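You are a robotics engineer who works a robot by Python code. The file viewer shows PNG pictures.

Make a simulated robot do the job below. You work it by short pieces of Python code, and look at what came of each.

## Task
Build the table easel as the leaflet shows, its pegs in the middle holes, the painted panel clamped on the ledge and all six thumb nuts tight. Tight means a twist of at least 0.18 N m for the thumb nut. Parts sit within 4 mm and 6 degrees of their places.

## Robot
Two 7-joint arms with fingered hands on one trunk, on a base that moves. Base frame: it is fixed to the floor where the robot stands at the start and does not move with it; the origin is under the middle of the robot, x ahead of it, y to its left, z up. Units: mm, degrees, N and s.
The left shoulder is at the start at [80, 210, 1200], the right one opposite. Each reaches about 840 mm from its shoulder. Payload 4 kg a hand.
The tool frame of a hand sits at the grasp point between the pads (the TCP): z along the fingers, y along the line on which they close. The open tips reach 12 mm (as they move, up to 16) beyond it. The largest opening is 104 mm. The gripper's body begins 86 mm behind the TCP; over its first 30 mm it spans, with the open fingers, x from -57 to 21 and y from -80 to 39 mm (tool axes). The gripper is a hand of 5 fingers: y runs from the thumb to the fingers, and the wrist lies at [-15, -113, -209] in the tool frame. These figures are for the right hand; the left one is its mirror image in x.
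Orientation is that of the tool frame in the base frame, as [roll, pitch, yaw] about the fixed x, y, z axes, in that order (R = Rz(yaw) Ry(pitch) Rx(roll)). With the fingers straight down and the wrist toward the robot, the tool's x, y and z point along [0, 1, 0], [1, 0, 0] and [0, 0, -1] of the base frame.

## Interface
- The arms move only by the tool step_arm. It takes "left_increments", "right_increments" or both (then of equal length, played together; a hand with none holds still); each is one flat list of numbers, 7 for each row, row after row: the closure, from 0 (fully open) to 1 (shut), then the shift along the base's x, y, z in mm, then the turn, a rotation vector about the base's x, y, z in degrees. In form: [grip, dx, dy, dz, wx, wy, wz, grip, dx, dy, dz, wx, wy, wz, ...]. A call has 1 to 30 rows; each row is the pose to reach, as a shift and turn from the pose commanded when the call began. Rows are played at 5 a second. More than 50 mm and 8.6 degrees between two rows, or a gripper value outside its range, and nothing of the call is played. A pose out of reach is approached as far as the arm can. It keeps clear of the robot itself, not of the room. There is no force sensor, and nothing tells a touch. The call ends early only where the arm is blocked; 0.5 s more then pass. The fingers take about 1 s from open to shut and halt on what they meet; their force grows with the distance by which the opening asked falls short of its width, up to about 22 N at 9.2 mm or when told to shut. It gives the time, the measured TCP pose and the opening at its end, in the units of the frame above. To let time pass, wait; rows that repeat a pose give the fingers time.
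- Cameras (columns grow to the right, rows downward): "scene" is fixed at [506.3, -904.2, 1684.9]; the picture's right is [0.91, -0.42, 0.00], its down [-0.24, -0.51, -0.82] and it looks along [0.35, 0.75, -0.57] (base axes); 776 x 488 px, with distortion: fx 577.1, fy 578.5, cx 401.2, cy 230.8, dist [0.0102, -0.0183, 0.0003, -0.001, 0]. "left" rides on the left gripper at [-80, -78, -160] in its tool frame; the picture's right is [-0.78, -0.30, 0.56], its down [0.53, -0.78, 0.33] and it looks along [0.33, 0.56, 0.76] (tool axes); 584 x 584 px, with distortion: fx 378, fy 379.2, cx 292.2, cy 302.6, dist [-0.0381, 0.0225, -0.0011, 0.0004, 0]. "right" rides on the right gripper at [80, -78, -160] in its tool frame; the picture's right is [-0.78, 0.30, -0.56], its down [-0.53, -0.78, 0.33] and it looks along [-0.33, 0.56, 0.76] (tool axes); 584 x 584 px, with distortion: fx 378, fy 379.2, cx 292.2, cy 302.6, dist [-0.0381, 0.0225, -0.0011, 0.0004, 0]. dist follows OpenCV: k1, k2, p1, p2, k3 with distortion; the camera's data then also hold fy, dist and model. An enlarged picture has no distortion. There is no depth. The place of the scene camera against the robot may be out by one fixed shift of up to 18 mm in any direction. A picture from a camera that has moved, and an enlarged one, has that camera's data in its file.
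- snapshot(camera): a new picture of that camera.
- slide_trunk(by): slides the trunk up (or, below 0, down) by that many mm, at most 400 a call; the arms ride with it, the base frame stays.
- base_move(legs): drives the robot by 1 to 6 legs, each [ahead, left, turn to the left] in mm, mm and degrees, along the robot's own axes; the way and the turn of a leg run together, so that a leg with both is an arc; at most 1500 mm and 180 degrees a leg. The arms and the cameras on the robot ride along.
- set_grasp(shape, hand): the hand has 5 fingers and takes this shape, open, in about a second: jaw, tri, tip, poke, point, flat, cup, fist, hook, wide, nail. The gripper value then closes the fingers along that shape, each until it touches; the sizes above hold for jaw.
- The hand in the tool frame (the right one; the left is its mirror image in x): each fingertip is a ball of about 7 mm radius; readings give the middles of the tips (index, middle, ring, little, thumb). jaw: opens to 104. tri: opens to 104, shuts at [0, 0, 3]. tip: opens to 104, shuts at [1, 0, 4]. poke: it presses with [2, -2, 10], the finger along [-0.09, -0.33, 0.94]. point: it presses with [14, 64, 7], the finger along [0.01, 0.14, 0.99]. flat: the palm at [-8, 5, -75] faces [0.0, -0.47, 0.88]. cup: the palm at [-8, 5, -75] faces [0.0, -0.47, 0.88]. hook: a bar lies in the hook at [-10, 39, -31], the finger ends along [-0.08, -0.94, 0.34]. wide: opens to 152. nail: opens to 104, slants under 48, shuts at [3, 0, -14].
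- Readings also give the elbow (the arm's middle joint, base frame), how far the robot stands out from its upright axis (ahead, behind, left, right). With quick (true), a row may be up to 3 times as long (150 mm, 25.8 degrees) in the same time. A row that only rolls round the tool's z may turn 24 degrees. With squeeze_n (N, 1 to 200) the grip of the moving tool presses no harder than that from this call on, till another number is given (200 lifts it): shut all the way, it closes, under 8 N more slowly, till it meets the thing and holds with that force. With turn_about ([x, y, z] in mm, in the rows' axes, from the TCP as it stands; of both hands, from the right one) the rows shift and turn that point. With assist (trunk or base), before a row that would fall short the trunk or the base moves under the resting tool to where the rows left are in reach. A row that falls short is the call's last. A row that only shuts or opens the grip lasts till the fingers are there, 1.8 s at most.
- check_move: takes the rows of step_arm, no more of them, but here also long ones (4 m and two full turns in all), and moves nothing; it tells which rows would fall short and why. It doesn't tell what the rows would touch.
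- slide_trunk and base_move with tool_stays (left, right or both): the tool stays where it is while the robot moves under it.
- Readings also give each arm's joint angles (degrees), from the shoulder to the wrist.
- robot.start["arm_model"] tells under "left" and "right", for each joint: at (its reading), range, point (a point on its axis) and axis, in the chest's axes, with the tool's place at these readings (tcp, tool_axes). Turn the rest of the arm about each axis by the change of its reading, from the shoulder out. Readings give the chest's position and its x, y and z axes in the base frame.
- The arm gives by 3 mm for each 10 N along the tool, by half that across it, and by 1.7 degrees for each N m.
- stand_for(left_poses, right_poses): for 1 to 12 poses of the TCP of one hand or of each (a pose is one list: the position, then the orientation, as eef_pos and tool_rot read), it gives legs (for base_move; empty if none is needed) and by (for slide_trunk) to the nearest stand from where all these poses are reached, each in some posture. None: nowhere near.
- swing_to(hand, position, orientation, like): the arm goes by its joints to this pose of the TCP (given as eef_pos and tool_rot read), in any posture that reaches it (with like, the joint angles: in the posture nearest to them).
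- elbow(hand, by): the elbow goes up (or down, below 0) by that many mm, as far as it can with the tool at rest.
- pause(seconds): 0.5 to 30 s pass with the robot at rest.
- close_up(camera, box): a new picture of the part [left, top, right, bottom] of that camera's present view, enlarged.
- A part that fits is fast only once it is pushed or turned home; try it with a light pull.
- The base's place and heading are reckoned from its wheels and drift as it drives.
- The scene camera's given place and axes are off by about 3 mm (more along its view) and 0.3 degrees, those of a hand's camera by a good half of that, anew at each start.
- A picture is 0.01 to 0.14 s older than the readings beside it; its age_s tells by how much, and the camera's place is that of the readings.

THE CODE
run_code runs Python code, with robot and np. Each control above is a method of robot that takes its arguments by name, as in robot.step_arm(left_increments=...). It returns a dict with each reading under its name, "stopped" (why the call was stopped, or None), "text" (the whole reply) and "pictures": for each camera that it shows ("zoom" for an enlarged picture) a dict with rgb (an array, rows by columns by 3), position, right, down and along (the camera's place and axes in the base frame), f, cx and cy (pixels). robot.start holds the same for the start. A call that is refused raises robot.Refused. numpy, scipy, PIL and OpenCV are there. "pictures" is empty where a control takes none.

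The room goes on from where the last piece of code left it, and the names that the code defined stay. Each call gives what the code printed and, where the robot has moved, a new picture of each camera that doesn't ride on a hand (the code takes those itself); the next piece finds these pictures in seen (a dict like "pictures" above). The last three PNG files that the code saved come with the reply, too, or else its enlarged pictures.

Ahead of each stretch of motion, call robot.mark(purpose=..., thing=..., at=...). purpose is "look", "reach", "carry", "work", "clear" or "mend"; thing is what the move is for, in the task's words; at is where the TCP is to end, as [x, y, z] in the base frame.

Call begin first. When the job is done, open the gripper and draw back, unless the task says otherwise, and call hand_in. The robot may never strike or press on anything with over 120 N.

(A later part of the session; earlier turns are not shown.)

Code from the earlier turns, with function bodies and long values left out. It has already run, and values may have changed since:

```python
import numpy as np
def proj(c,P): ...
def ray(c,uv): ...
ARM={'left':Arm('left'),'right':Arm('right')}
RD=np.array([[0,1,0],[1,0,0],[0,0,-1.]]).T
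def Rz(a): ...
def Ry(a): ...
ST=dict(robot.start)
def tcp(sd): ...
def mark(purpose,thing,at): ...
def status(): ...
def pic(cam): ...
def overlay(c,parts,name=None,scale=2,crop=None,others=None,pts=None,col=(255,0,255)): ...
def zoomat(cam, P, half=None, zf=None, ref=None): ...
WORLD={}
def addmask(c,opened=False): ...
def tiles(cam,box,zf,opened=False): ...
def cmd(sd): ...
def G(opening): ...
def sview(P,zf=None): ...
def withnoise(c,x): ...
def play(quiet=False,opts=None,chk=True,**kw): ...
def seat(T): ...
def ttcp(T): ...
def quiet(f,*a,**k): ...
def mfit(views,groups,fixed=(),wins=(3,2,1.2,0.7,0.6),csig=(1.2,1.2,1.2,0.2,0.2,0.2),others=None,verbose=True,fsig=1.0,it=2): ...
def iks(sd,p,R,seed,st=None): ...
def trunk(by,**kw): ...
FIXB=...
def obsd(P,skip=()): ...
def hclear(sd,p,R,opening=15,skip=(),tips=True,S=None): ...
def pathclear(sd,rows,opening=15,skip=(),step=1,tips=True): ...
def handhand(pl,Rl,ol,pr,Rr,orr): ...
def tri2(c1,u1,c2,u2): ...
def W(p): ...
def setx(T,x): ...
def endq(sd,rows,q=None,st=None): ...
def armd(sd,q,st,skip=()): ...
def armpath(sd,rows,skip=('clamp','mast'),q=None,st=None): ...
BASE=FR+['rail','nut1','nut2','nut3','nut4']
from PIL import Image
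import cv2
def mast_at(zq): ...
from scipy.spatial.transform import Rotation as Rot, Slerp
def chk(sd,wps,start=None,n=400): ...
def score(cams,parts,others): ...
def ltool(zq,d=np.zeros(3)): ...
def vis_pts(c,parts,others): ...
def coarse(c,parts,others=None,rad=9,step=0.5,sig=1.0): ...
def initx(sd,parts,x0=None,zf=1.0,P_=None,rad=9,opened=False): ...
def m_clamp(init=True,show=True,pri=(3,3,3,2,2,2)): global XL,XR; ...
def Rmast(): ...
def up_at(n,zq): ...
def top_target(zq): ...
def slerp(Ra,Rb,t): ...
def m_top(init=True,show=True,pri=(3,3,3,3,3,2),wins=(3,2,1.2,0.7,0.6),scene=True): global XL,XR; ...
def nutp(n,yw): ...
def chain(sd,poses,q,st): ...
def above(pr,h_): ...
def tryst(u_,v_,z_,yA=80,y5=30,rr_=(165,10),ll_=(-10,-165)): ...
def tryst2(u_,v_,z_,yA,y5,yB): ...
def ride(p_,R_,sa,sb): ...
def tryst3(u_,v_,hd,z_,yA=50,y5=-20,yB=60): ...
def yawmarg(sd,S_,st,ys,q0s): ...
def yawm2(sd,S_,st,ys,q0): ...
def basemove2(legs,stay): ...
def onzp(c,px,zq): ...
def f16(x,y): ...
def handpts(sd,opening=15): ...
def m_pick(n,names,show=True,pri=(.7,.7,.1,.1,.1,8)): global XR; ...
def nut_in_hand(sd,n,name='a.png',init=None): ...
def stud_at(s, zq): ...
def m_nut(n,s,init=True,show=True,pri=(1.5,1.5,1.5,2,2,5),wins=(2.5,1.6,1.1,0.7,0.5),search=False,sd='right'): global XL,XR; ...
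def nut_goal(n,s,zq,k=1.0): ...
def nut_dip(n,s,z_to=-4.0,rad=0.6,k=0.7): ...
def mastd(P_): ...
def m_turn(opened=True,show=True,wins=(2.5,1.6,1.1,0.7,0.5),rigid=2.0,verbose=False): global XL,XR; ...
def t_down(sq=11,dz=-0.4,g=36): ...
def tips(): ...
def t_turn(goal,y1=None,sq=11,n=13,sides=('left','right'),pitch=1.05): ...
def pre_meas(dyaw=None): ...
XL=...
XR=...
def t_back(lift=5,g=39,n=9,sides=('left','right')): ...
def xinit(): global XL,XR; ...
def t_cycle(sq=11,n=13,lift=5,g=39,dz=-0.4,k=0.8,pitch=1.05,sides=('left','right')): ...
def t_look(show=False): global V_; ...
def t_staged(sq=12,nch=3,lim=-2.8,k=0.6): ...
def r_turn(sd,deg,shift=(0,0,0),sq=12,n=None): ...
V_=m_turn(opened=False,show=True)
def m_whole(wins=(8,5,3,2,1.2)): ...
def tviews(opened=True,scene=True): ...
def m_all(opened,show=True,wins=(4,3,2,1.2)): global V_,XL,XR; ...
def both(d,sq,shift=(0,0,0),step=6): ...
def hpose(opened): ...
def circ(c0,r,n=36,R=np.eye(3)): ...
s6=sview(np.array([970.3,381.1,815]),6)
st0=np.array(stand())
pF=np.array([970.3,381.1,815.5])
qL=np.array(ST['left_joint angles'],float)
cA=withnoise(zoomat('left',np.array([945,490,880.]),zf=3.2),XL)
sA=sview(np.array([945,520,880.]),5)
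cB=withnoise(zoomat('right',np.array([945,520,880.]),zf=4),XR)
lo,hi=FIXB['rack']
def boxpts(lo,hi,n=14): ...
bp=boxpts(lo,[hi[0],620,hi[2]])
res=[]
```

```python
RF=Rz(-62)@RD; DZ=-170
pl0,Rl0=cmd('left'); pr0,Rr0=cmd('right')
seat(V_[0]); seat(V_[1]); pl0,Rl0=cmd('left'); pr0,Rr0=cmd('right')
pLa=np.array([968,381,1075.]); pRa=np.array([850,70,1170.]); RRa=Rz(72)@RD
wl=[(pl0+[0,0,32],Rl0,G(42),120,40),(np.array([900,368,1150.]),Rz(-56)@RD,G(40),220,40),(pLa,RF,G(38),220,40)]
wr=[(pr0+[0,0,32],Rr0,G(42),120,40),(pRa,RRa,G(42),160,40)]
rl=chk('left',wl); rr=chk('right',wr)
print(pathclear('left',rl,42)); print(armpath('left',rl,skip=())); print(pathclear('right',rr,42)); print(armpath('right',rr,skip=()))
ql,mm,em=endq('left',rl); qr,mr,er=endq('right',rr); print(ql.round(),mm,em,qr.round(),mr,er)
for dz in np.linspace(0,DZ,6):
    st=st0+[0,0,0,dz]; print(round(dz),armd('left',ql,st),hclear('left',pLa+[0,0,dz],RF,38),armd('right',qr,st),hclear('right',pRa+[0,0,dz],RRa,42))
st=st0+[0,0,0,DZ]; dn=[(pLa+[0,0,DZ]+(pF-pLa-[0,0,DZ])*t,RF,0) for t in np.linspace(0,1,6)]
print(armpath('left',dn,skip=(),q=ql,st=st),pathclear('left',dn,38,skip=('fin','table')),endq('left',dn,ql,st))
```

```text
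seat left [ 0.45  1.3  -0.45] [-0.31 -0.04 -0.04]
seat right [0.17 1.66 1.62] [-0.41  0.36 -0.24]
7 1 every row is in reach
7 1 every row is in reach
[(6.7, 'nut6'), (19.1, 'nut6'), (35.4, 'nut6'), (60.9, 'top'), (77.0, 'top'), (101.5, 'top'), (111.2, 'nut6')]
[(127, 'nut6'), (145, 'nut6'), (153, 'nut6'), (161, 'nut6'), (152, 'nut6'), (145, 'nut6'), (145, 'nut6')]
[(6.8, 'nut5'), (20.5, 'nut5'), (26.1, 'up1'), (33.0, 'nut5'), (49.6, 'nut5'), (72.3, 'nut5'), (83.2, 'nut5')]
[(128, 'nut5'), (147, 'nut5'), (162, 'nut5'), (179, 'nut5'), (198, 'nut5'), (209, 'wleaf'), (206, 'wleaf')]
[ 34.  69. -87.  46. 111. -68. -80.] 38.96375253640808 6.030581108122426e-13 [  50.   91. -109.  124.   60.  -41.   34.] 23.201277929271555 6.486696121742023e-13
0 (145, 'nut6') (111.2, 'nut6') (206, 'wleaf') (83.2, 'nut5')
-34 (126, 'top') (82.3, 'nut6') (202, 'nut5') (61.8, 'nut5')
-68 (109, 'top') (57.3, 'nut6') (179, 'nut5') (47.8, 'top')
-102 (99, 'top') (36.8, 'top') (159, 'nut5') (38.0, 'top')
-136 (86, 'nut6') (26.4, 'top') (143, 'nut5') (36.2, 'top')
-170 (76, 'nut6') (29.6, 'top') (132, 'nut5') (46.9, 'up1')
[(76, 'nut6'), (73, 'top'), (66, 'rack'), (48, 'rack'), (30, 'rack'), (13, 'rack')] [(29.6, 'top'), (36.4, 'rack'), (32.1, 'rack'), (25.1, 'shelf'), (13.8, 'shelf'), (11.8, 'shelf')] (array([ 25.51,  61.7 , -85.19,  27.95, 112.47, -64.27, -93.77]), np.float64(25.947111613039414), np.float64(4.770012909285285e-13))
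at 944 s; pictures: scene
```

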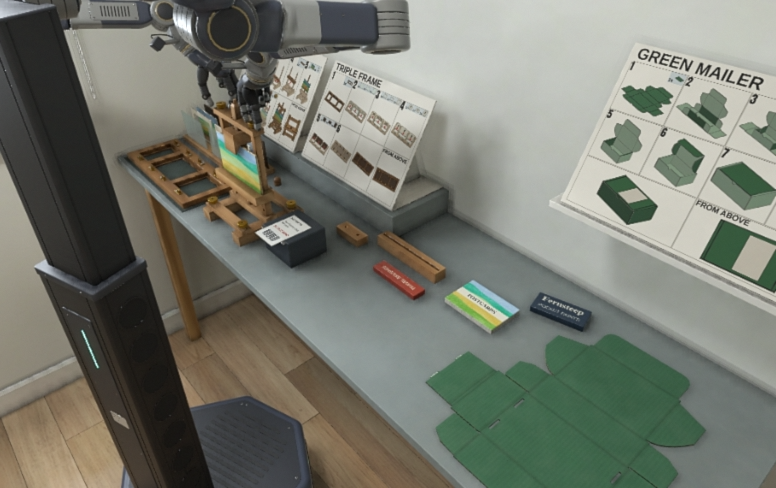

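```python
mark('reach','finial',pF)
play(left=rl,right=rr)
status()
print(hclear('left',*tcp('left'),38),hclear('right',*tcp('right'),42))
trunk(DZ); status()
```

```text
left at [973.1, 378.1, 1074.4] off [5.1, -2.9, -0.6] [0.4, 0.1, -0.25] open 38.5 q [34, 69, -86, 47, 109, -67, -79] t 946.4
right at [855.1, 66.2, 1170.0] off [5.1, -3.8, 0.0] [0.29, -0.09, -0.25] open 41.7 q [52, 91, -109, 124, 59, -40, 33] t 946.4
left [ 973.12  378.07 1074.4 ] rot [  0.31   0.31 -62.25] open 38.5 tri q [34, 69, -86, 47, 109, -67, -79] elb [635.0, 476.0, 1338.0]
right [ 855.09   66.17 1170.  ] rot [ 0.19 -0.26 71.75] open 41.7 tri q [52, 91, -109, 124, 59, -40, 33] elb [867.0, -338.0, 1458.0]
stand [ 479.09   13.08   19.45 1448.7 ] t 946.4
(111.3, 'nut6') (87.4, 'nut5')
left at [974.4, 377.5, 905.1] off [6.4, -3.5, 0.1] [0.27, 0.14, -0.25] open 37.8 q [34, 70, -87, 47, 110, -67, -79] t 949.0
right at [856.1, 65.8, 999.0] off [6.1, -4.2, -1.0] [0.29, -0.09, -0.25] open 41.7 q [52, 91, -109, 124, 60, -40, 33] t 949.0
chest 1448.7 -> 1277.5
left [974.39 377.46 905.1 ] rot [  0.16   0.27 -62.25] open 37.8 tri q [34, 70, -87, 47, 110, -67, -79] elb [636.0, 474.0, 1174.0]
right [856.14  65.84 999.  ] rot [ 0.19 -0.26 71.75] open 41.7 tri q [52, 91, -109, 124, 60, -40, 33] elb [866.0, -335.0, 1292.0]
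stand [ 479.09   13.08   19.45 1277.5 ] t 949.0
at 949 s; pictures: scene
```

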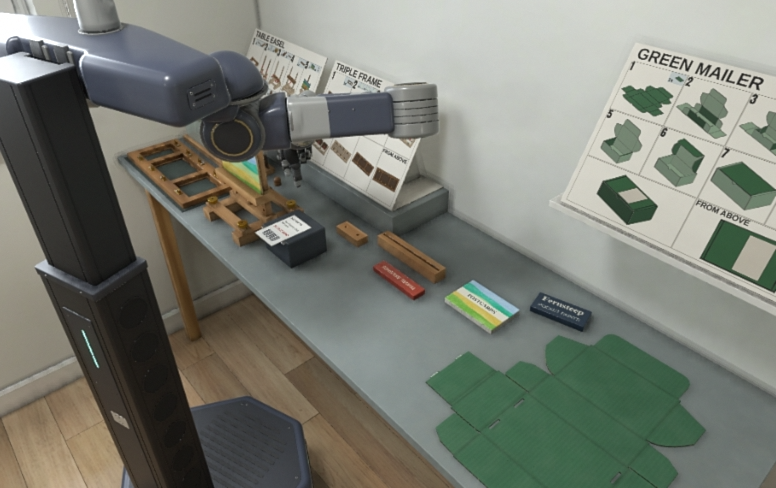

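```python
for k in ('peg1','peg2'):
    print(k,WORLD[k].p.round(1))
XL=initx('left',[WORLD[n] for n in BASE+['ledge']],x0=np.r_[tcp('left')[1].T@(cmd('left')[0]-tcp('left')[0]),0,0,0],rad=5,opened=True)
T=setx(tiles('left',[150,0,584,584],2.2,True),XL)
V=mfit([T],[],fixed=BASE+['ledge','up1','up2','panel'],csig=(2.5,2.5,2.5,.3,.3,.3))
XL=np.array(V[0][0]['x']); print(ttcp(V[0]),cmd('left')[0])
c0=withnoise(pic('left'),XL); overlay(c0,[WORLD[k] for k in BASE+['ledge','up1','up2','panel','fin']],'a.png',scale=2)
cf=withnoise(zoomat('left',np.array([970.3,381.1,812]),zf=9),XL); overlay(cf,[WORLD['fin']],'c.png',scale=1.6)
```

```text
peg1 [814.9 340.6 895.8]
peg2 [813.1 180.6 895.9]
  init left [-3.3 -6.2  0.3  0.   0.   0. ] 6.26 1.77
  left [-1.55, -4.81, -1.22, 0.35, -0.49, -0.05] {'footB': (41, 0.08), 'bar1': (151, 0.12), 'rail': (68, 0.1), 'nut4': (82, 0.33), 'ledge': (14, 0.34), 'up1': (4, 0.26), 'footA': (80, 0.16), 'nut3': (130, 0.19)}
(array([969.56, 383.12, 906.13]), array([[ 0.88,  0.47, -0.01],
       [ 0.47, -0.88,  0.01],
       [-0.01, -0.01, -1.  ]])) [968. 381. 905.]
at 949 s; pictures: a.png, c.png
```

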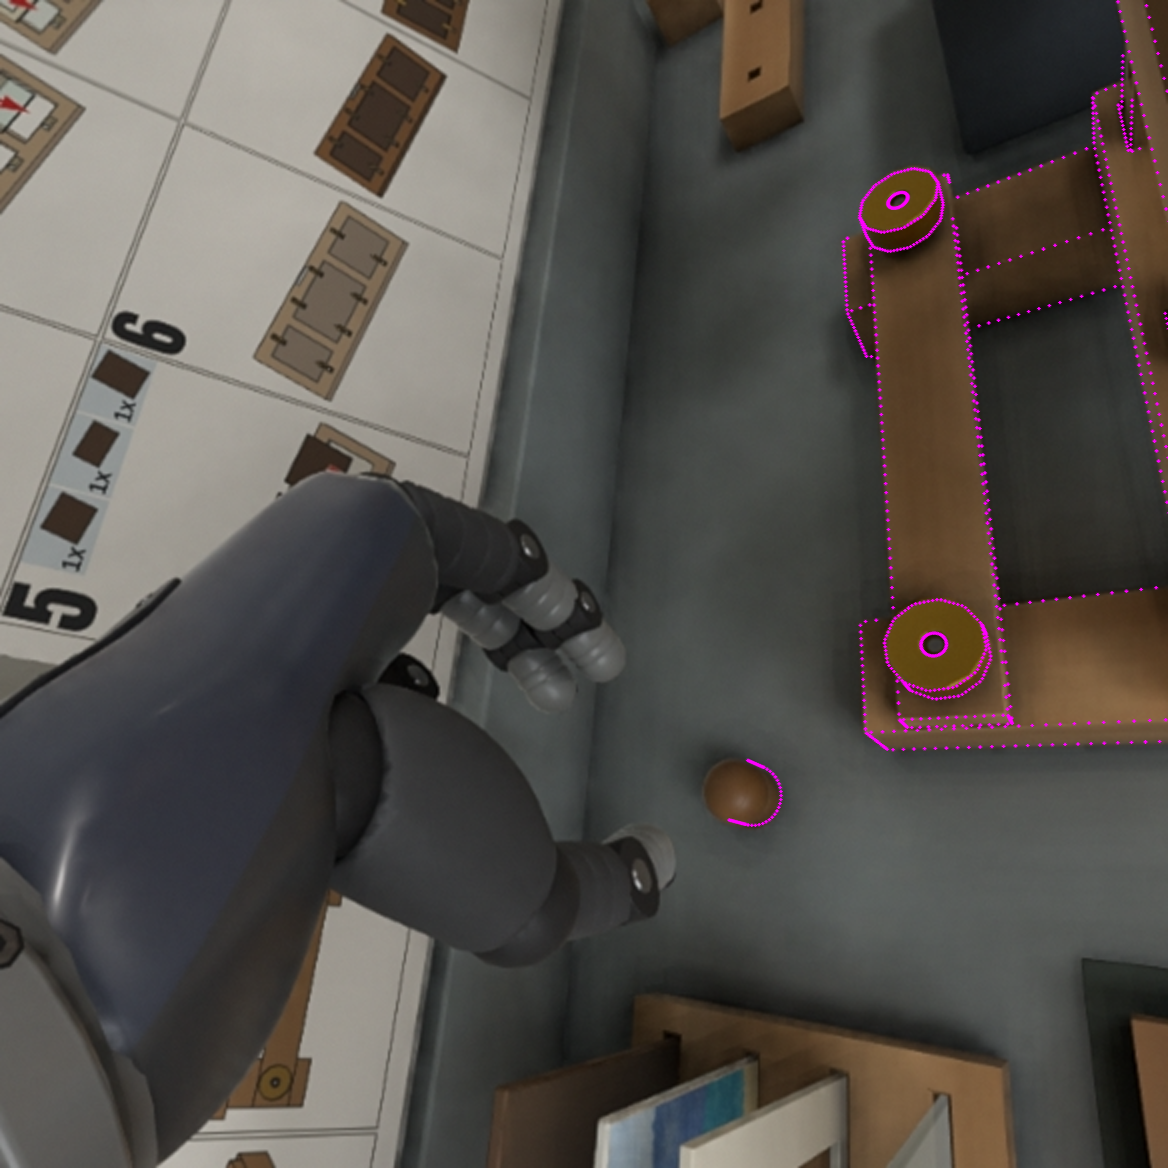

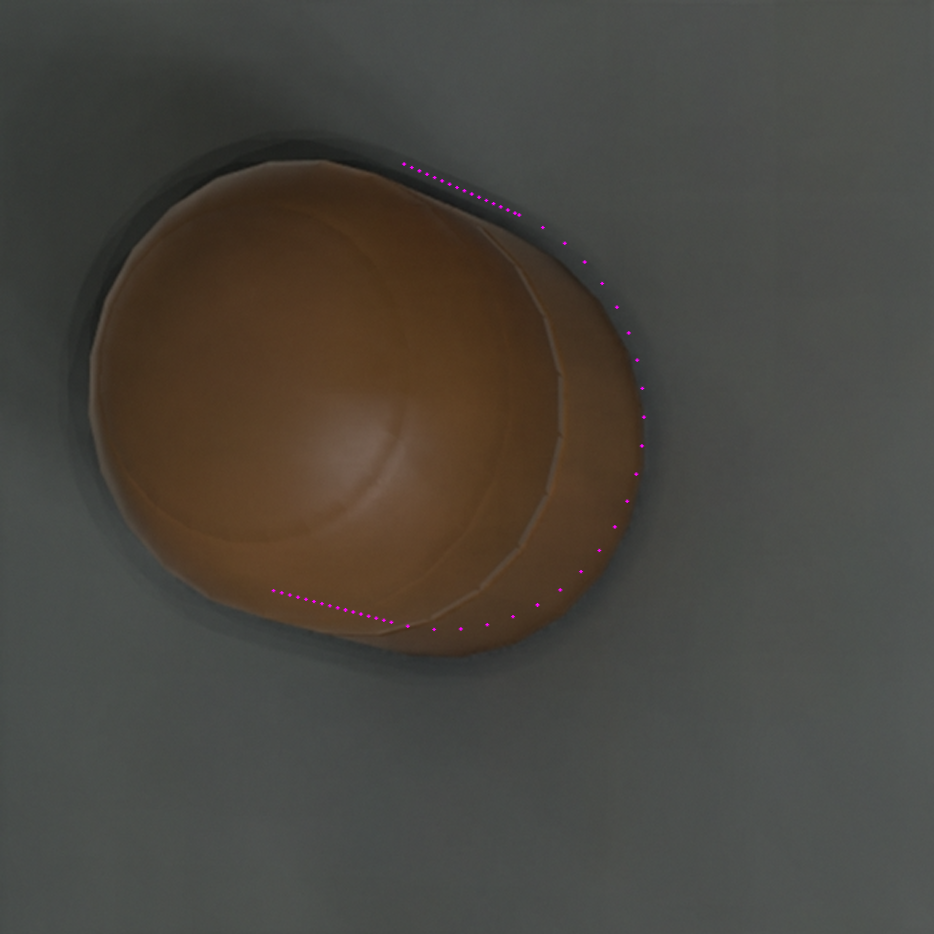

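```python
from scipy.spatial import ConvexHull
from scipy.optimize import least_squares
from scipy.ndimage import map_coordinates, gaussian_filter
PROF=np.array([[10.9,0.3],[10.9,17.5],[7.5,23.5],[3.5,25.5]])
def finpts(p,R,prof,n=72): return np.vstack([circ([0,0,z],r,n) for r,z in prof])@R.T+p
def finsil(c,p,R,prof,step=5):
    U=proj(c,finpts(p,R,prof)); H=U[ConvexHull(U).vertices]; H=np.vstack([H,H[:1]]); s=np.r_[0,np.cumsum(np.linalg.norm(np.diff(H,axis=0),axis=1))]
    t=np.arange(0,s[-1],step); Q=np.c_[np.interp(t,s,H[:,0]),np.interp(t,s,H[:,1])]; T_=np.roll(Q,-1,0)-np.roll(Q,1,0); N=np.c_[T_[:,1],-T_[:,0]]; N/=np.linalg.norm(N,axis=1)[:,None]
    if ((Q-Q.mean(0))*N).sum()<0: N=-N
    return Q,N
def hulld(c,p,R,prof,M):
    U=proj(c,finpts(p,R,prof)); E=ConvexHull(U).equations; return (M@E[:,:2].T+E[:,2]).max(1)
def ppmm(c,p): return np.linalg.norm(np.diff(proj(c,np.array([p,p+c['right']])),axis=0))
def finedges(c,p,R,prof,win,thr=1.0,keep=None):
    if 'gs' not in c: c['gs']=np.dstack([gaussian_filter(np.log(c['rgb'][...,k].astype(float)+12),1.0) for k in range(3)])
    k=ppmm(c,p); Q,N=finsil(c,p,R,prof,max(2,k*0.4)); w=max(3,win*k); t=np.arange(-w,w+.1,0.5)
    S=Q[:,None]+t[None,:,None]*N[:,None]; I=np.dstack([map_coordinates(c['gs'][...,j],[S[...,1],S[...,0]],order=1,mode='nearest') for j in range(3)])
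    ch=I[...,0]-I[...,2]; lum=I.mean(2); g=np.hypot(2*np.gradient(ch,axis=1),np.gradient(lum,axis=1)*0.7)*100*np.exp(-0.5*(t/w)**2)
    j=g.argmax(1); gm=g.max(1); M=S[np.arange(len(Q)),j]
    inner=np.array([ch[i,max(0,j[i]-8):max(1,j[i]-3)].mean() for i in range(len(Q))])
    ok=(gm>thr)&(j>1)&(j<len(t)-2)&(inner>0.3)&(M[:,0]>2)&(M[:,1]>2)&(M[:,0]<c['rgb'].shape[1]-3)&(M[:,1]<c['rgb'].shape[0]-3)
    if keep is not None: ok&=keep(M)
    return M[ok],k
def finfit(cs,p,R,sig,prof=None,psig=None,wins=(2.5,1.2,0.6),keeps=None,piv=12):
    prof=PROF if prof is None else prof; sig=np.r_[sig,np.zeros(prof.size) if psig is None else np.ravel(psig)]; fr=sig>0; x=np.zeros(len(sig)); c0=p+R@[0,0,piv]
    def un(x):
        D=Rot.from_rotvec(np.radians([x[3],x[4],0])).as_matrix(); return c0+x[:3]+D@(p-c0),D@R,prof+x[5:].reshape(prof.shape)
    for w in wins:
        E=[finedges(c,*un(x),w,keep=None if keeps is None else keeps[i]) for i,c in enumerate(cs)]
        def f(y):
            z=x.copy(); z[fr]=y; r=np.concatenate([hulld(c,*un(z),M)/max(k*0.12,0.7) for c,(M,k) in zip(cs,E) if len(M)]); s_=max(1,w*2)
            return np.r_[np.sign(r)*s_*np.sqrt(np.log1p((r/s_)**2))*0.5,y/sig[fr]]
        s=least_squares(f,x[fr],diff_step=None,x_scale=1.0); x[fr]=s.x
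    sd_=np.sqrt(np.diag(np.linalg.inv(s.jac.T@s.jac)))
    print('  fin n',[len(M) for M,k in E],'res',[round(float(np.median(np.abs(hulld(c,*un(x),M)))/k),2) if len(M) else None for c,(M,k) in zip(cs,E)],'sd',sd_.round(2))
    return (*un(x),E)
def finshow(c,p,R,prof=None,M=None,scale=1.3,parts=(),pts=None):
    o=overlay(c,list(parts),None,scale=scale,pts=pts).copy(); Q,N=finsil(c,p,R,PROF if prof is None else prof,7)
    for u in Q: cv2.circle(o,tuple(((u+.5)*scale).astype(int).tolist()),1,(0,255,255),-1)
    if M is not None:
        for u in M: cv2.circle(o,tuple(((u+.5)*scale).astype(int).tolist()),1,(255,0,0),-1)
    return o
XR=initx('right',[WORLD[n] for n in BASE+['ledge']],x0=np.r_[tcp('right')[1].T@(cmd('right')[0]-tcp('right')[0]),0,0,0],rad=5,opened=True)
VR=mfit([setx(tiles('right',[0,0,434,584],2.2,True),XR)],[],fixed=BASE+['ledge','up1','up2','panel'],csig=(2.5,2.5,2.5,.3,.3,.3)); XR=np.array(VR[0][0]['x'])
overlay(withnoise(pic('right'),XR),[WORLD[k] for k in BASE+['ledge','up1','up2','panel','fin']],'b.png',scale=2)
pf,Rf,pr_,E=finfit([cf,s6],np.array([970.3,382,799.95]),np.eye(3),[2,2,0,0,0],psig=[[.3,0],[.3,2],[1.5,2],[2,2]])
print(pf,pr_)
u=proj(s6,pf[None]+[0,0,12])[0]; o=finshow(s6,pf,Rf,pr_,E[1][0],scale=6); x,y=(u*6).astype(int)
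Image.fromarray(np.hstack([finshow(cf,pf,Rf,pr_,E[0][0],scale=1.3),o[y-379:y+380,x-300:x+300]])).save('a.png')
```

```text
init right [ 4.5  1.  -0.2  0.   0.   0. ] 5.99 2.54
  right [3.62, 2.61, 1.51, 0.03, 0.01, -0.27] {'footA': (40, 0.27), 'footB': (148, 0.14), 'bar1': (180, 0.16), 'bar2': (89, 0.36), 'nut1': (161, 0.23), 'nut2': (73, 0.3), 'ledge': (344, 0.11), 'up1': (125, 0.04), 'panel': (266, 0.1), 'rail': (65, 0.43), 'nut4': (162, 0.24)}
  fin n [147, 86] res [0.04, 0.26] sd [0.07 0.04 0.06 0.05 0.24 0.67 0.59 1.76 1.03]
[970.5  382.28 799.95] [[11.07  0.3 ]
 [11.01 17.36]
 [ 7.85 22.39]
 [ 3.22 25.  ]]
at 949 s; pictures: b.png, a.png
```

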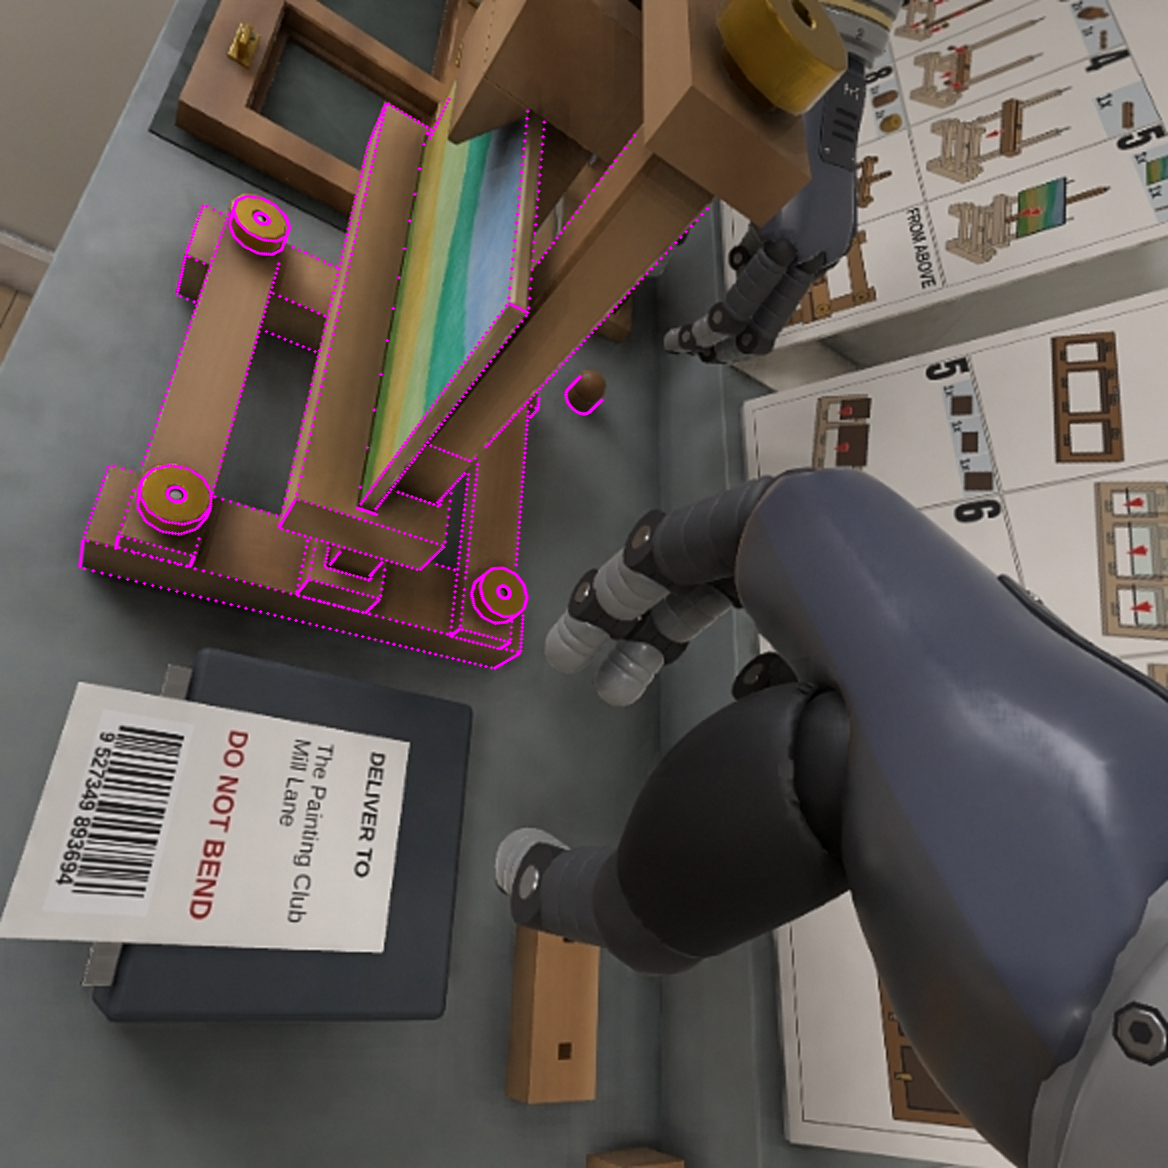

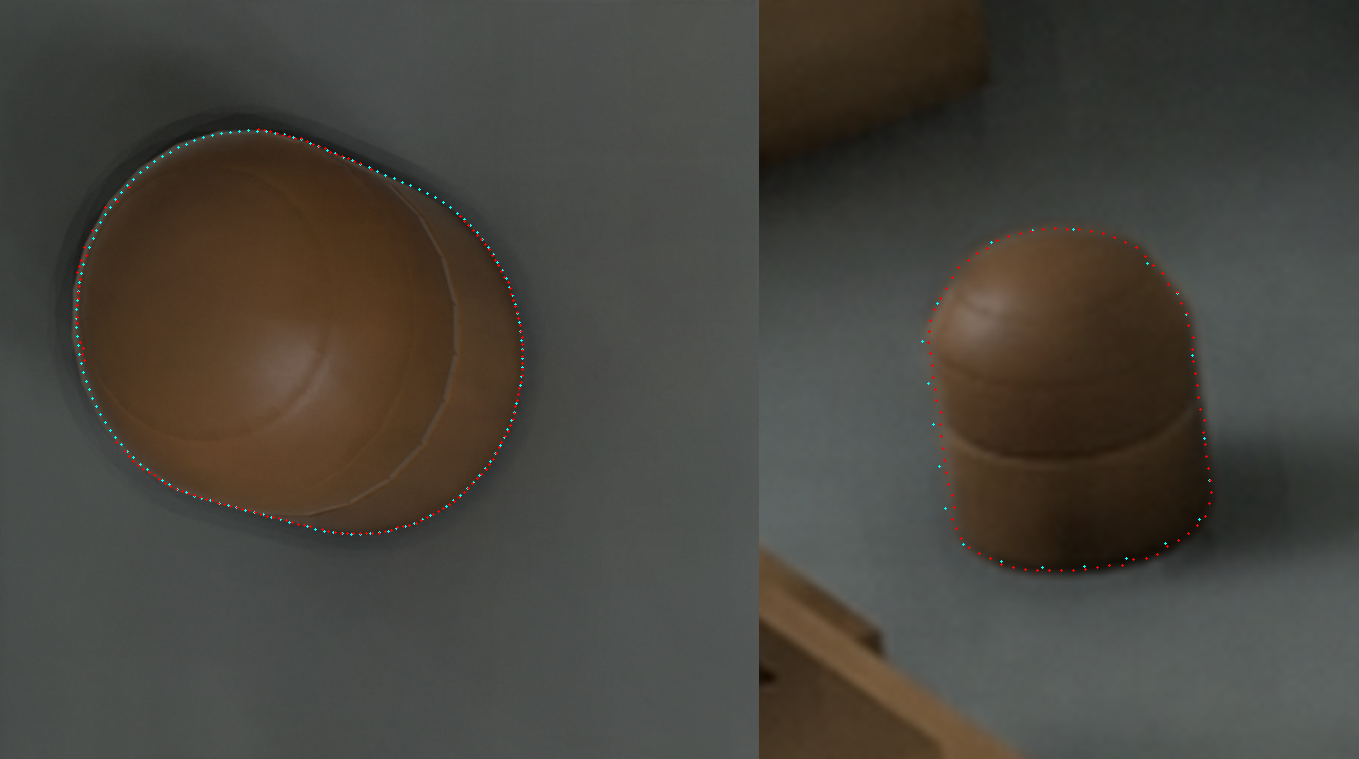

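```python
PROF=pr_.copy(); PROF[:2,0]=11.0; WORLD['fin'].p=pf.copy()
seat(V[0])
GF=np.array([0.6,-1.3,15.3]); pG=pf-RF@GF; print(pG)
rl=chk('left',[(pG+[-1,0,45],RF,G(37),160,30),(pG+[0,0,1.5],RF,G(36),80,30)])
print(pathclear('left',rl,37,skip=('fin','table')),armpath('left',rl,skip=()))
play(left=rl)
def m_left(fixed=None):
    global XL
    fixed=fixed or BASE+['ledge','up1','up2','panel']
    XL=quiet(initx,'left',[WORLD[n] for n in BASE+['ledge']],x0=np.r_[tcp('left')[1].T@(cmd('left')[0]-tcp('left')[0]),0,0,0],rad=5,opened=True)
    V=mfit([setx(tiles('left',[150,0,584,584],2.2,True),XL)],[],fixed=fixed,csig=(2.5,2.5,2.5,.3,.3,.3),verbose=False); XL=np.array(V[0][0]['x']); return V[0]
T=m_left(); pt,Rt=ttcp(T); print(pt,pt-cmd('left')[0])
cf=withnoise(zoomat('left',pf+[0,0,12],zf=6),XL)
p2,R2,_,E=finfit([cf],pf,np.eye(3),[2,2,0,0,0]); print(p2,'in hand',Rt.T@(p2-pt))
Image.fromarray(np.hstack([finshow(cf,p2,R2,None,E[0][0],scale=1.3),overlay(withnoise(pic('left'),XL),[WORLD[k] for k in BASE],None,scale=1.3)])).save('a.png')
```

```text
seat left [1.52 2.16 1.13] [ 0.46  0.64 -0.24]
[970.58 380.85 815.25]
6 1 every row is in reach
[(35.5, 'top'), (31.9, 'rack'), (23.8, 'shelf'), (14.8, 'shelf'), (11.6, 'shelf'), (11.5, 'shelf')] [(74, 'nut6'), (65, 'rack'), (47, 'rack'), (33, 'rack'), (20, 'rack'), (14, 'rack')]
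left at [975.7, 376.1, 815.5] off [5.2, -4.8, -1.2] [-0.3, -0.5, 0.15] open 35.7 q [27, 61, -85, 31, 111, -63, -92] t 950.7
[970.39 380.11 814.88] [-0.19 -0.74 -1.87]
  fin n [98] res [0.03] sd [0.04 0.04]
[970.36 382.17 799.95] in hand [ 1.01 -1.88 14.92]
at 951 s; pictures: scene, a.png
```

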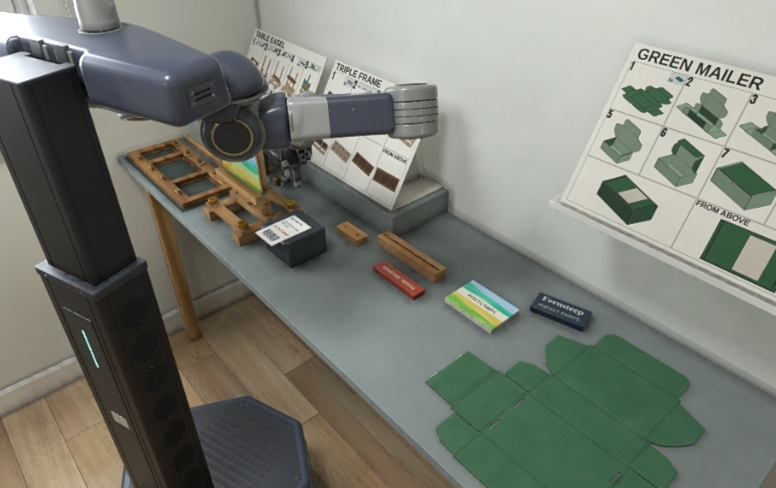

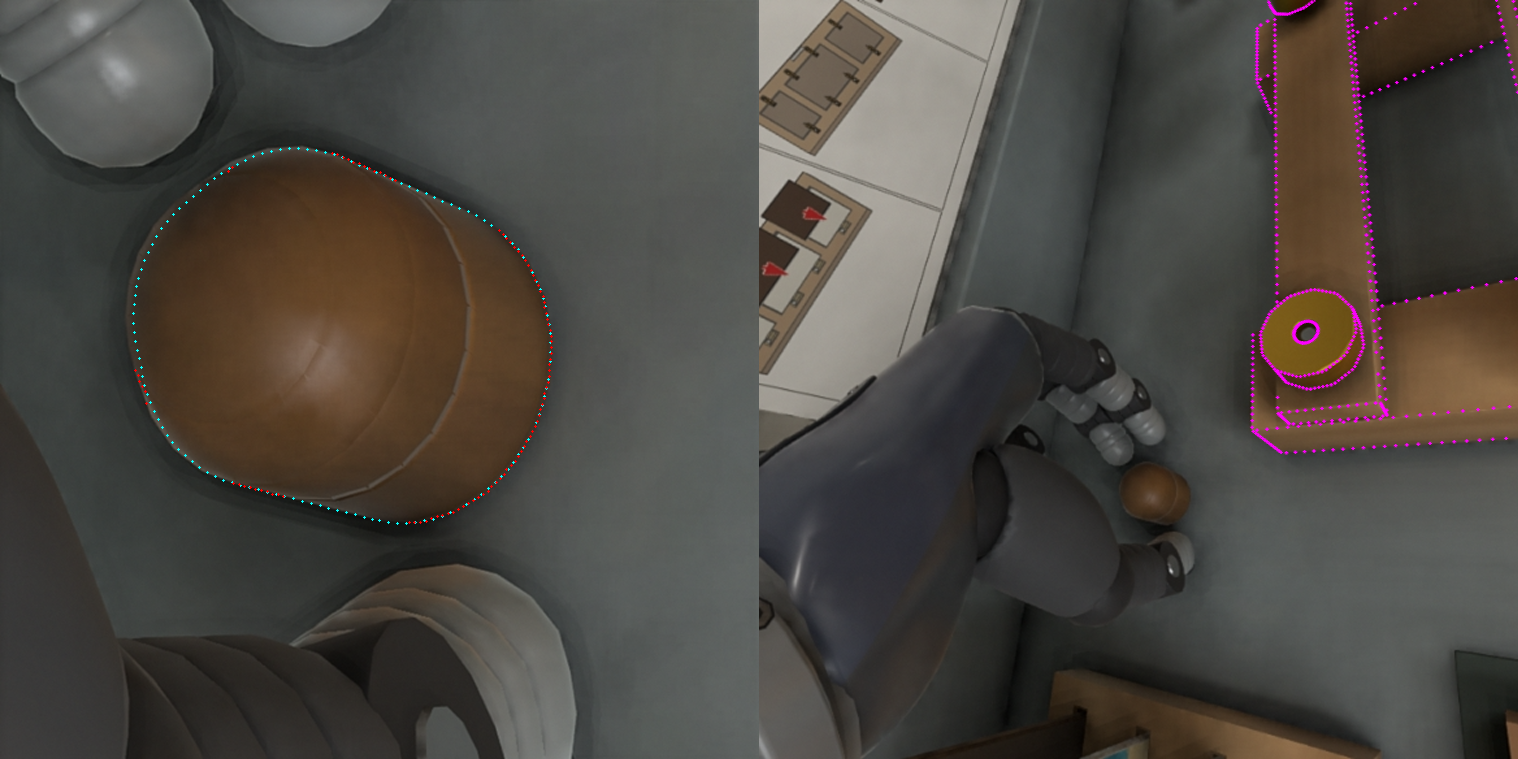

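```python
seat(T); pf=p2.copy(); pG=pf-RF@np.array([0.6,-1.5,15.0])
play(left=[(pG,RF,G(34)),(pG,RF,1.0),(pG,RF,1.0),(pG,RF,1.0)],opts=dict(squeeze_n=10)); print(ST['left_fingertips'])
T=m_left(); pt,Rt=ttcp(T); print(pt,pt-cmd('left')[0])
cf=withnoise(zoomat('left',pf+[0,0,12],zf=6),XL); cr=withnoise(zoomat('right',pf+[0,0,12],zf=12),XR)
p2,R2,_,E=finfit([cf],pf,np.eye(3),[2,2,0.3,3,3]); print(p2,np.degrees(R2[:2,2]),'in hand',Rt.T@(p2-pt))
Image.fromarray(np.hstack([finshow(cf,p2,R2,None,E[0][0],scale=1.3),finshow(cr,p2,R2,None,None,scale=1.3)])).save('a.png')
```

```text
seat left [-0.18 -0.75 -1.87] [-0.26  0.11  0.06]
left at [975.6, 376.4, 815.7] off [5.1, -4.1, 0.8] [0.06, -0.76, 0.15] open 13.0 q [27, 61, -85, 32, 111, -62, -92] t 952.5
[[-10.2, 9.7, 3.7], [9.2, 13.6, 3.2], [25.2, -7.2, -60.3], [35.9, -7.2, -65.7], [1.3, -17.8, 3.3]]
[970.1  380.76 814.84] [-0.44  0.2  -0.11]
  fin n [64] res [0.05] sd [0.24 0.13 0.29 1.35 1.52]
[970.61 383.98 799.95] [ 1.54 -0.95] in hand [ 1.92 -2.6  14.89]
at 952 s; pictures: scene, a.png
```

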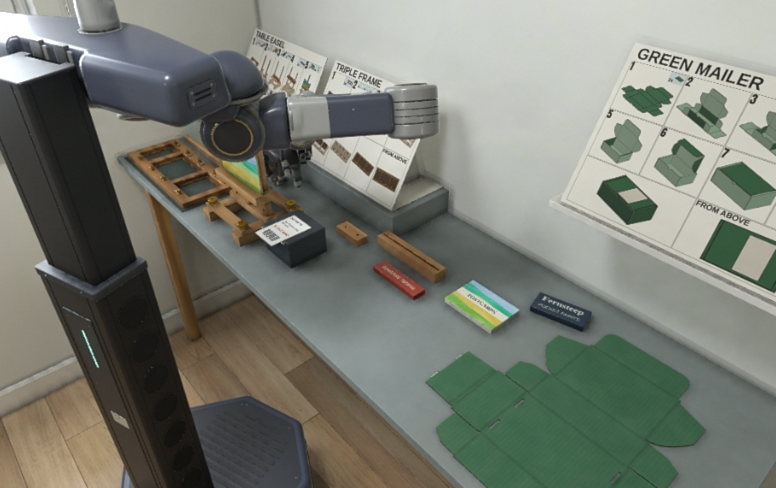

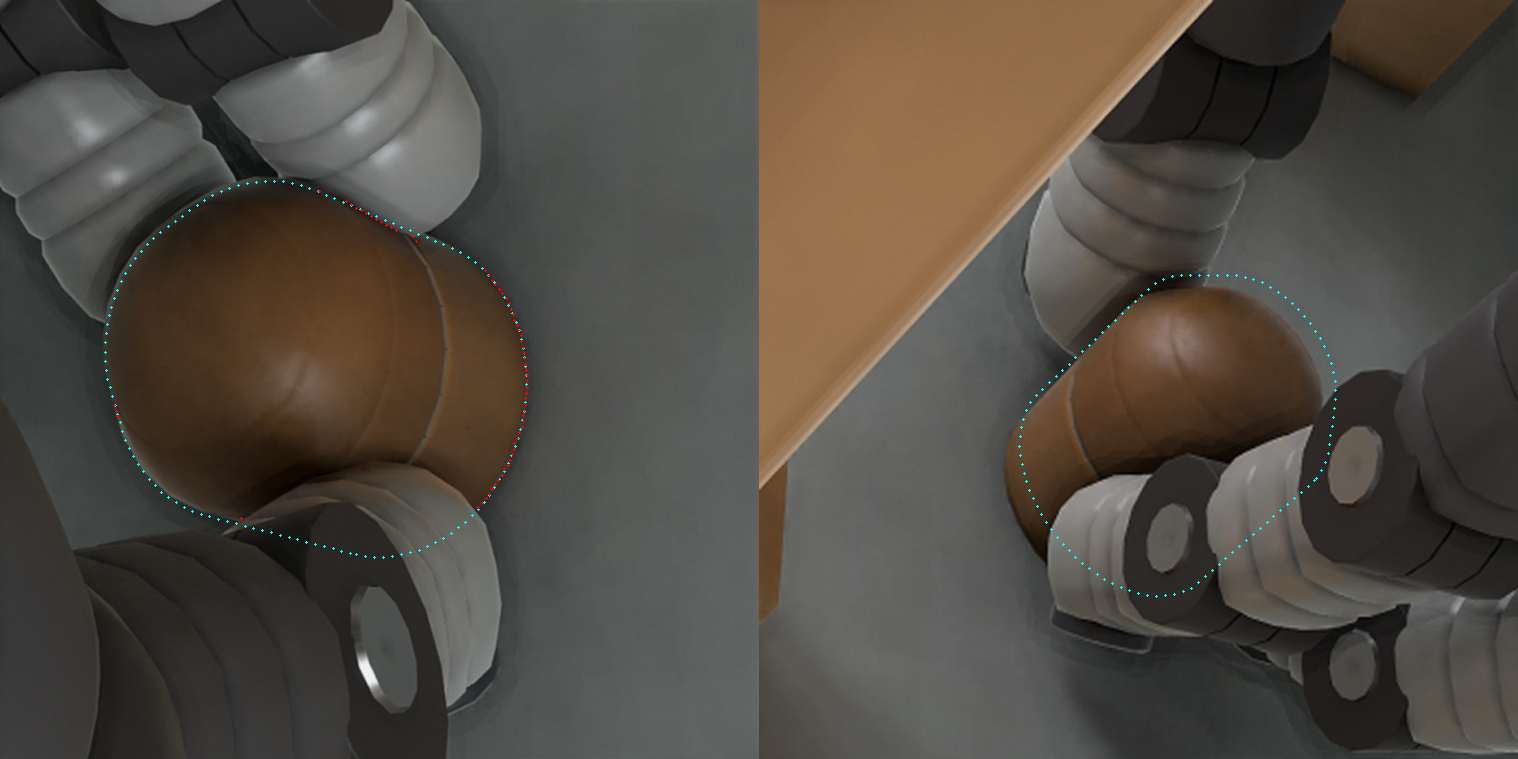

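```python
HF=Rt.T@(p2-pt); RHF=Rt.T@np.eye(3)
m=WORLD['mast']; tipz=m.p[2]+310.5; hover=mast_at(tipz+9)-RF@HF
mark('carry','finial',hover-[0,0,19])
p0=cmd('left')[0]
rl=chk('left',[(p0+[0,0,12],RF,1.0,60,30),(np.array([968,381,905.]),RF,1.0,170,30)])
print(pathclear('left',rl,14,skip=('fin','table')))
play(left=rl,quiet=True); print(ST['left_opening'],ST['left_fingertips'])
trunk(-DZ)
p0=cmd('left')[0]
rl=chk('left',[(np.array([925,345,1165.]),RF,1.0,200,30),(hover+[25,20,8],RF,1.0,180,30),(hover,RF,1.0,80,30)])
print(pathclear('left',rl,14,skip=('fin','table')),armpath('left',rl,skip=()),handhand(hover,RF,14,*cmd('right'),42))
print([round(float(obsd((p+R@HF)[None],skip=('fin',))['mast'][0]),1) for p,R,g in rl])
```

```text
5 1 every row is in reach
[(11.5, 'shelf'), (14.4, 'shelf'), (35.3, 'shelf'), (35.2, 'top'), (29.6, 'top')]
12.1 [[-9.3, 10.9, 5.1], [9.0, 11.9, 2.8], [24.3, -4.6, -64.6], [37.2, -6.3, -70.0], [0.4, -17.1, 3.4]]
left at [973.6, 377.0, 1074.1] off [5.6, -4.0, -0.9] [0.06, -0.76, 0.05] open 12.1 q [35, 69, -87, 49, 109, -66, -78] t 956.5
right at [855.7, 65.8, 1167.8] off [5.7, -4.2, -2.2] [0.29, -0.09, -0.25] open 41.7 q [52, 91, -110, 124, 59, -40, 33] t 956.5
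chest 1279.9 -> 1446.9
9 1 every row is in reach
[(107.8, 'top'), (95.7, 'top'), (85.9, 'nut6'), (73.6, 'nut6'), (56.9, 'mast'), (40.1, 'mast'), (33.9, 'mast'), (30.2, 'mast'), (28.4, 'mast')] [(148, 'nut6'), (159, 'nut6'), (174, 'nut6'), (176, 'nut6'), (172, 'nut6'), (172, 'mast'), (166, 'mast'), (159, 'mast'), (157, 'mast')] 81.6
[165.6, 145.8, 125.7, 99.4, 68.6, 43.2, 31.4, 26.4, 24.7]
at 956 s; pictures: scene
```

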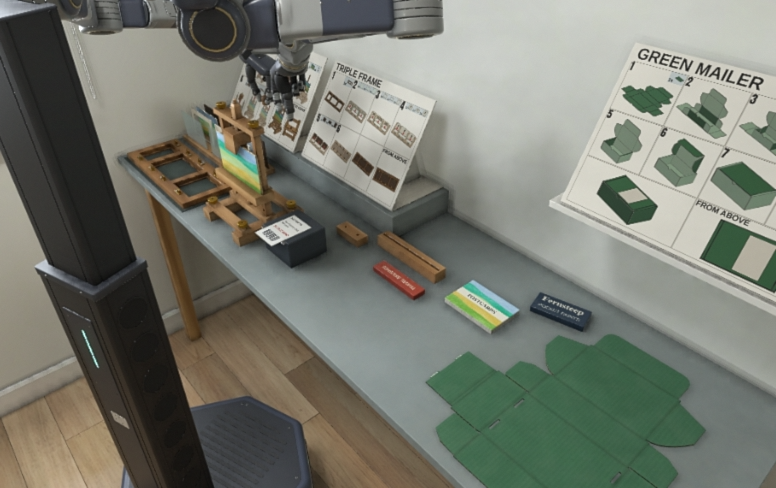

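```python
play(left=rl); print(ST['left_fingertips'])
UPF=['top','mast','clamp','up1','up2','nut5','nut6','panel']
def m_fin(show=True,zfR=9):
    global XL,XR,VF,CF,FP,FRm
    xinit()
    vs=[setx([addmask(zoomat('left',mast_at(1125),zf=5),False)]+tiles('left',[150,0,584,584],2.2,False),XL),
        setx([addmask(zoomat('right',mast_at(1125),zf=6),True)]+tiles('right',[0,0,434,584],2.2,True),XR),
        [sview(np.array([822,264,1105.]),6),sview(np.array([818,261,900.]),5)]]
    V=mfit(vs,[(UPF,(.15,.15,.4,.4,.4,.3),WORLD['rail'].p*[1,1,0]+[0,0,815])],fixed=BASE+['ledge'],wins=(3,2,1.2),csig=(2.5,2.5,2.5,.3,.3,.3),verbose=False)
    V=mfit(V,[('top',(.5,.5,.3,.15,.3,.4)),('mast',(.15,.15,1.0,.2,.2,.4),WORLD['mast'].p),('clamp',(.4,.4,.8,.4,.5,.4)),('panel',(.2,.2,.2,.2,.3,.2),WORLD['panel'].p),('nut5',(.4,.4,.4,.2,.2,2)),('nut6',(.4,.4,.4,.2,.2,2))],fixed=BASE+['ledge','up1','up2'],wins=(1.2,0.8,0.5),csig=(2.5,2.5,2.5,.3,.3,.3),verbose=False)
    XL=np.array(V[0][0]['x']);XR=np.array(V[1][0]['x']); VF=V
    pt,Rt=ttcp(V[0]); pe=pt+Rt@HF
    CF=[withnoise(zoomat('left',pe+[0,0,4],zf=5),XL),withnoise(zoomat('right',pe+[0,0,2],zf=zfR),XR),sview(pe+[0,0,2],6)]
    return pt,Rt,pe
pt,Rt,pe=m_fin()
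print('tcp',pt,pt-cmd('left')[0],'fin exp',pe,'pin',mast_at(WORLD['mast'].p[2]+310.5),[WORLD[k].p.round(1) for k in ('top','clamp','mast')])
def pinpts(): 
    z=WORLD['mast'].p[2]; return np.vstack([circ(mast_at(z+300.5),3.9,16),circ(mast_at(z+309.5),3.9,16)])
def showfin(p,R,E=None):
    EZ=[WORLD[k] for k in UPF]
    a=[finshow(CF[i],p,R,None,None if E is None else E[i][0],scale=1.3,parts=EZ,pts=None) for i in (0,1)]
    u=proj(CF[2],p[None])[0]; o=finshow(CF[2],p,R,None,None if E is None else E[2][0],scale=4,parts=EZ); x,y=(u*4).astype(int)
    Image.fromarray(np.hstack(a+[o[y-379:y+380,x-220:x+220]])).save('a.png')
showfin(pe,Rt@RHF)
```

```text
left at [828.0, 254.8, 1169.0] off [5.0, -6.7, -0.1] [0.11, -0.85, 0.35] open 12.2 q [58, 77, -95, 106, 98, -57, -39] t 958.7
[[-9.3, 10.9, 5.1], [9.0, 13.2, 2.7], [24.3, -4.6, -64.6], [37.2, -6.3, -70.0], [1.7, -17.7, 3.1]]
tcp [ 824.23  259.51 1169.05] [ 1.24 -1.94 -0.08] fin exp [ 824.85  262.74 1154.17] pin [ 823.52  264.4  1145.37] [array([ 823.2,  264.3, 1084.2]), array([ 822.8,  264.1, 1036.3]), array([824. , 264.8, 834.9])]
at 959 s; pictures: scene, a.png
```

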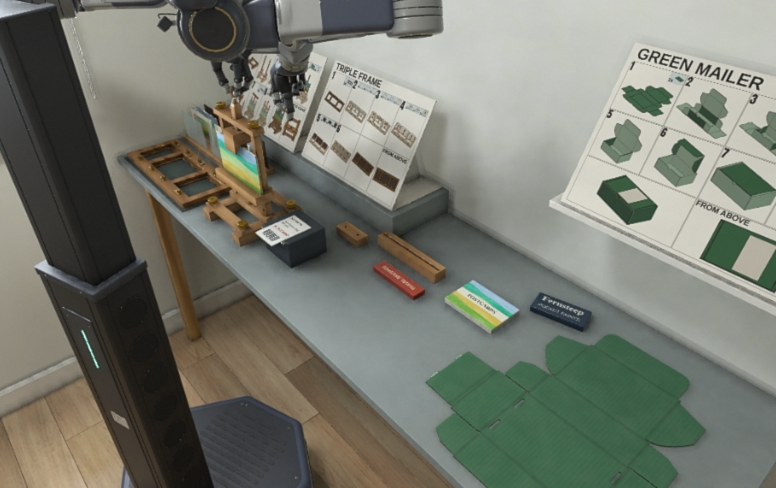

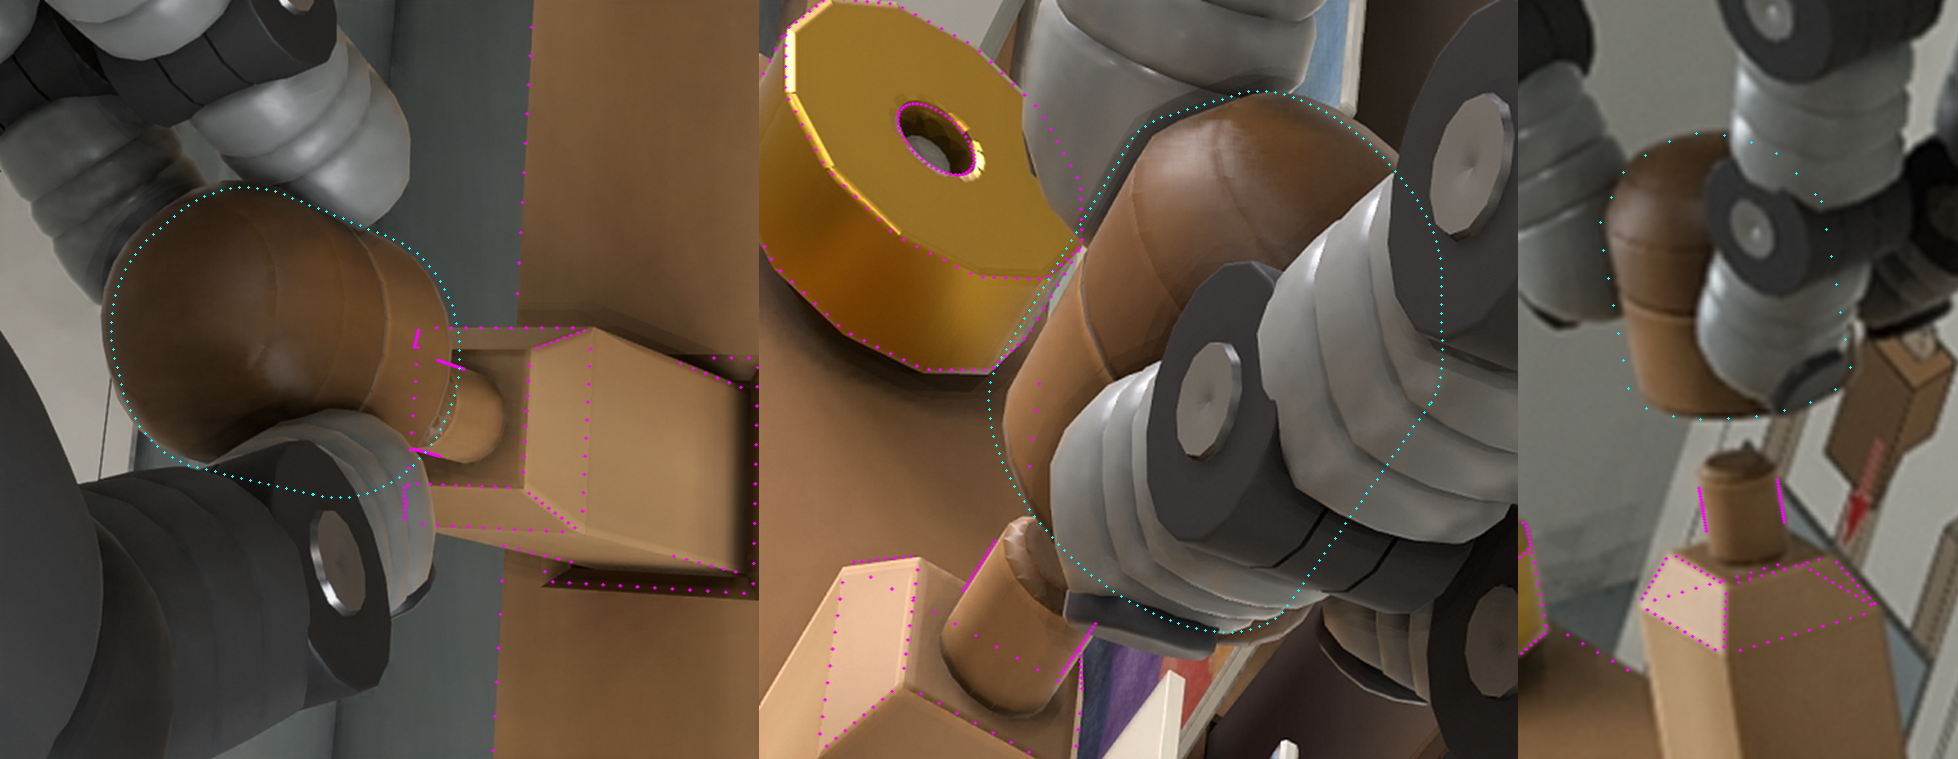

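```python
from matplotlib.path import Path as MPath
```

```text
Traceback (most recent call last):
  File "code537", line 1, in <module>
    from matplotlib.path import Path as MPath
ModuleNotFoundError: No module named 'matplotlib'
at 959 s; pictures: none, as the robot has not moved
```

```python
def polykeep(polys,inv=True):
    polys=[np.array(p,np.float32) for p in polys]
    return lambda M: np.array([ (not any(cv2.pointPolygonTest(p,(float(m[0]),float(m[1])),False)>=0 for p in polys)) for m in M],bool)
kL=polykeep([np.array([(195,455),(290,405),(400,400),(450,450),(450,620),(195,620)])/1.3])
kR=polykeep([(np.array([(1045,520),(1040,430),(1120,360),(1180,260),(1390,160),(1520,160),(1520,700),(1045,700)])-[759,0])/1.3])
u=proj(CF[2],pe[None])[0]; x,y=(u*4).astype(int)
kS=polykeep([(np.array([(1722,100),(1690,200),(1690,340),(1770,425),(1950,425),(1950,100)])-[1518,0]+[x-220,y-379])/4])
FP,FRm,_,E=finfit(CF,pe,Rt@RHF,[2,2,2,6,6],keeps=[kL,kR,kS])
print(FP,np.degrees(FRm[:2,2]),'in hand',Rt.T@(FP-pt),'pin',mast_at(1145.4))
for ii in ((0,1),(0,2)):
    a,b,_,_=finfit([CF[i] for i in ii],FP,FRm,[2,2,2,6,6],keeps=[[kL,kR,kS][i] for i in ii],wins=(1,0.6)); print(ii,a.round(2),np.degrees(b[:2,2]).round(1))
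showfin(FP,FRm,E)
```

```text
fin n [110, 80, 47] res [0.08, 0.17, 0.18] sd [0.04 0.04 0.07 0.39 0.4 ]
[ 825.67  262.68 1154.67] [-1.09 -1.93] in hand [ 2.61 -2.16 14.4 ] pin [ 823.52  264.4  1145.4 ]
  fin n [107, 81] res [0.07, 0.16] sd [0.04 0.04 0.07 0.39 0.39]
(0, 1) [ 825.56  262.72 1154.76] [-0.6 -2.1]
  fin n [112, 48] res [0.07, 0.19] sd [0.11 0.05 0.13 0.45 0.69]
(0, 2) [ 825.75  262.64 1154.51] [-0.9 -1.9]
at 959 s; pictures: a.png
```

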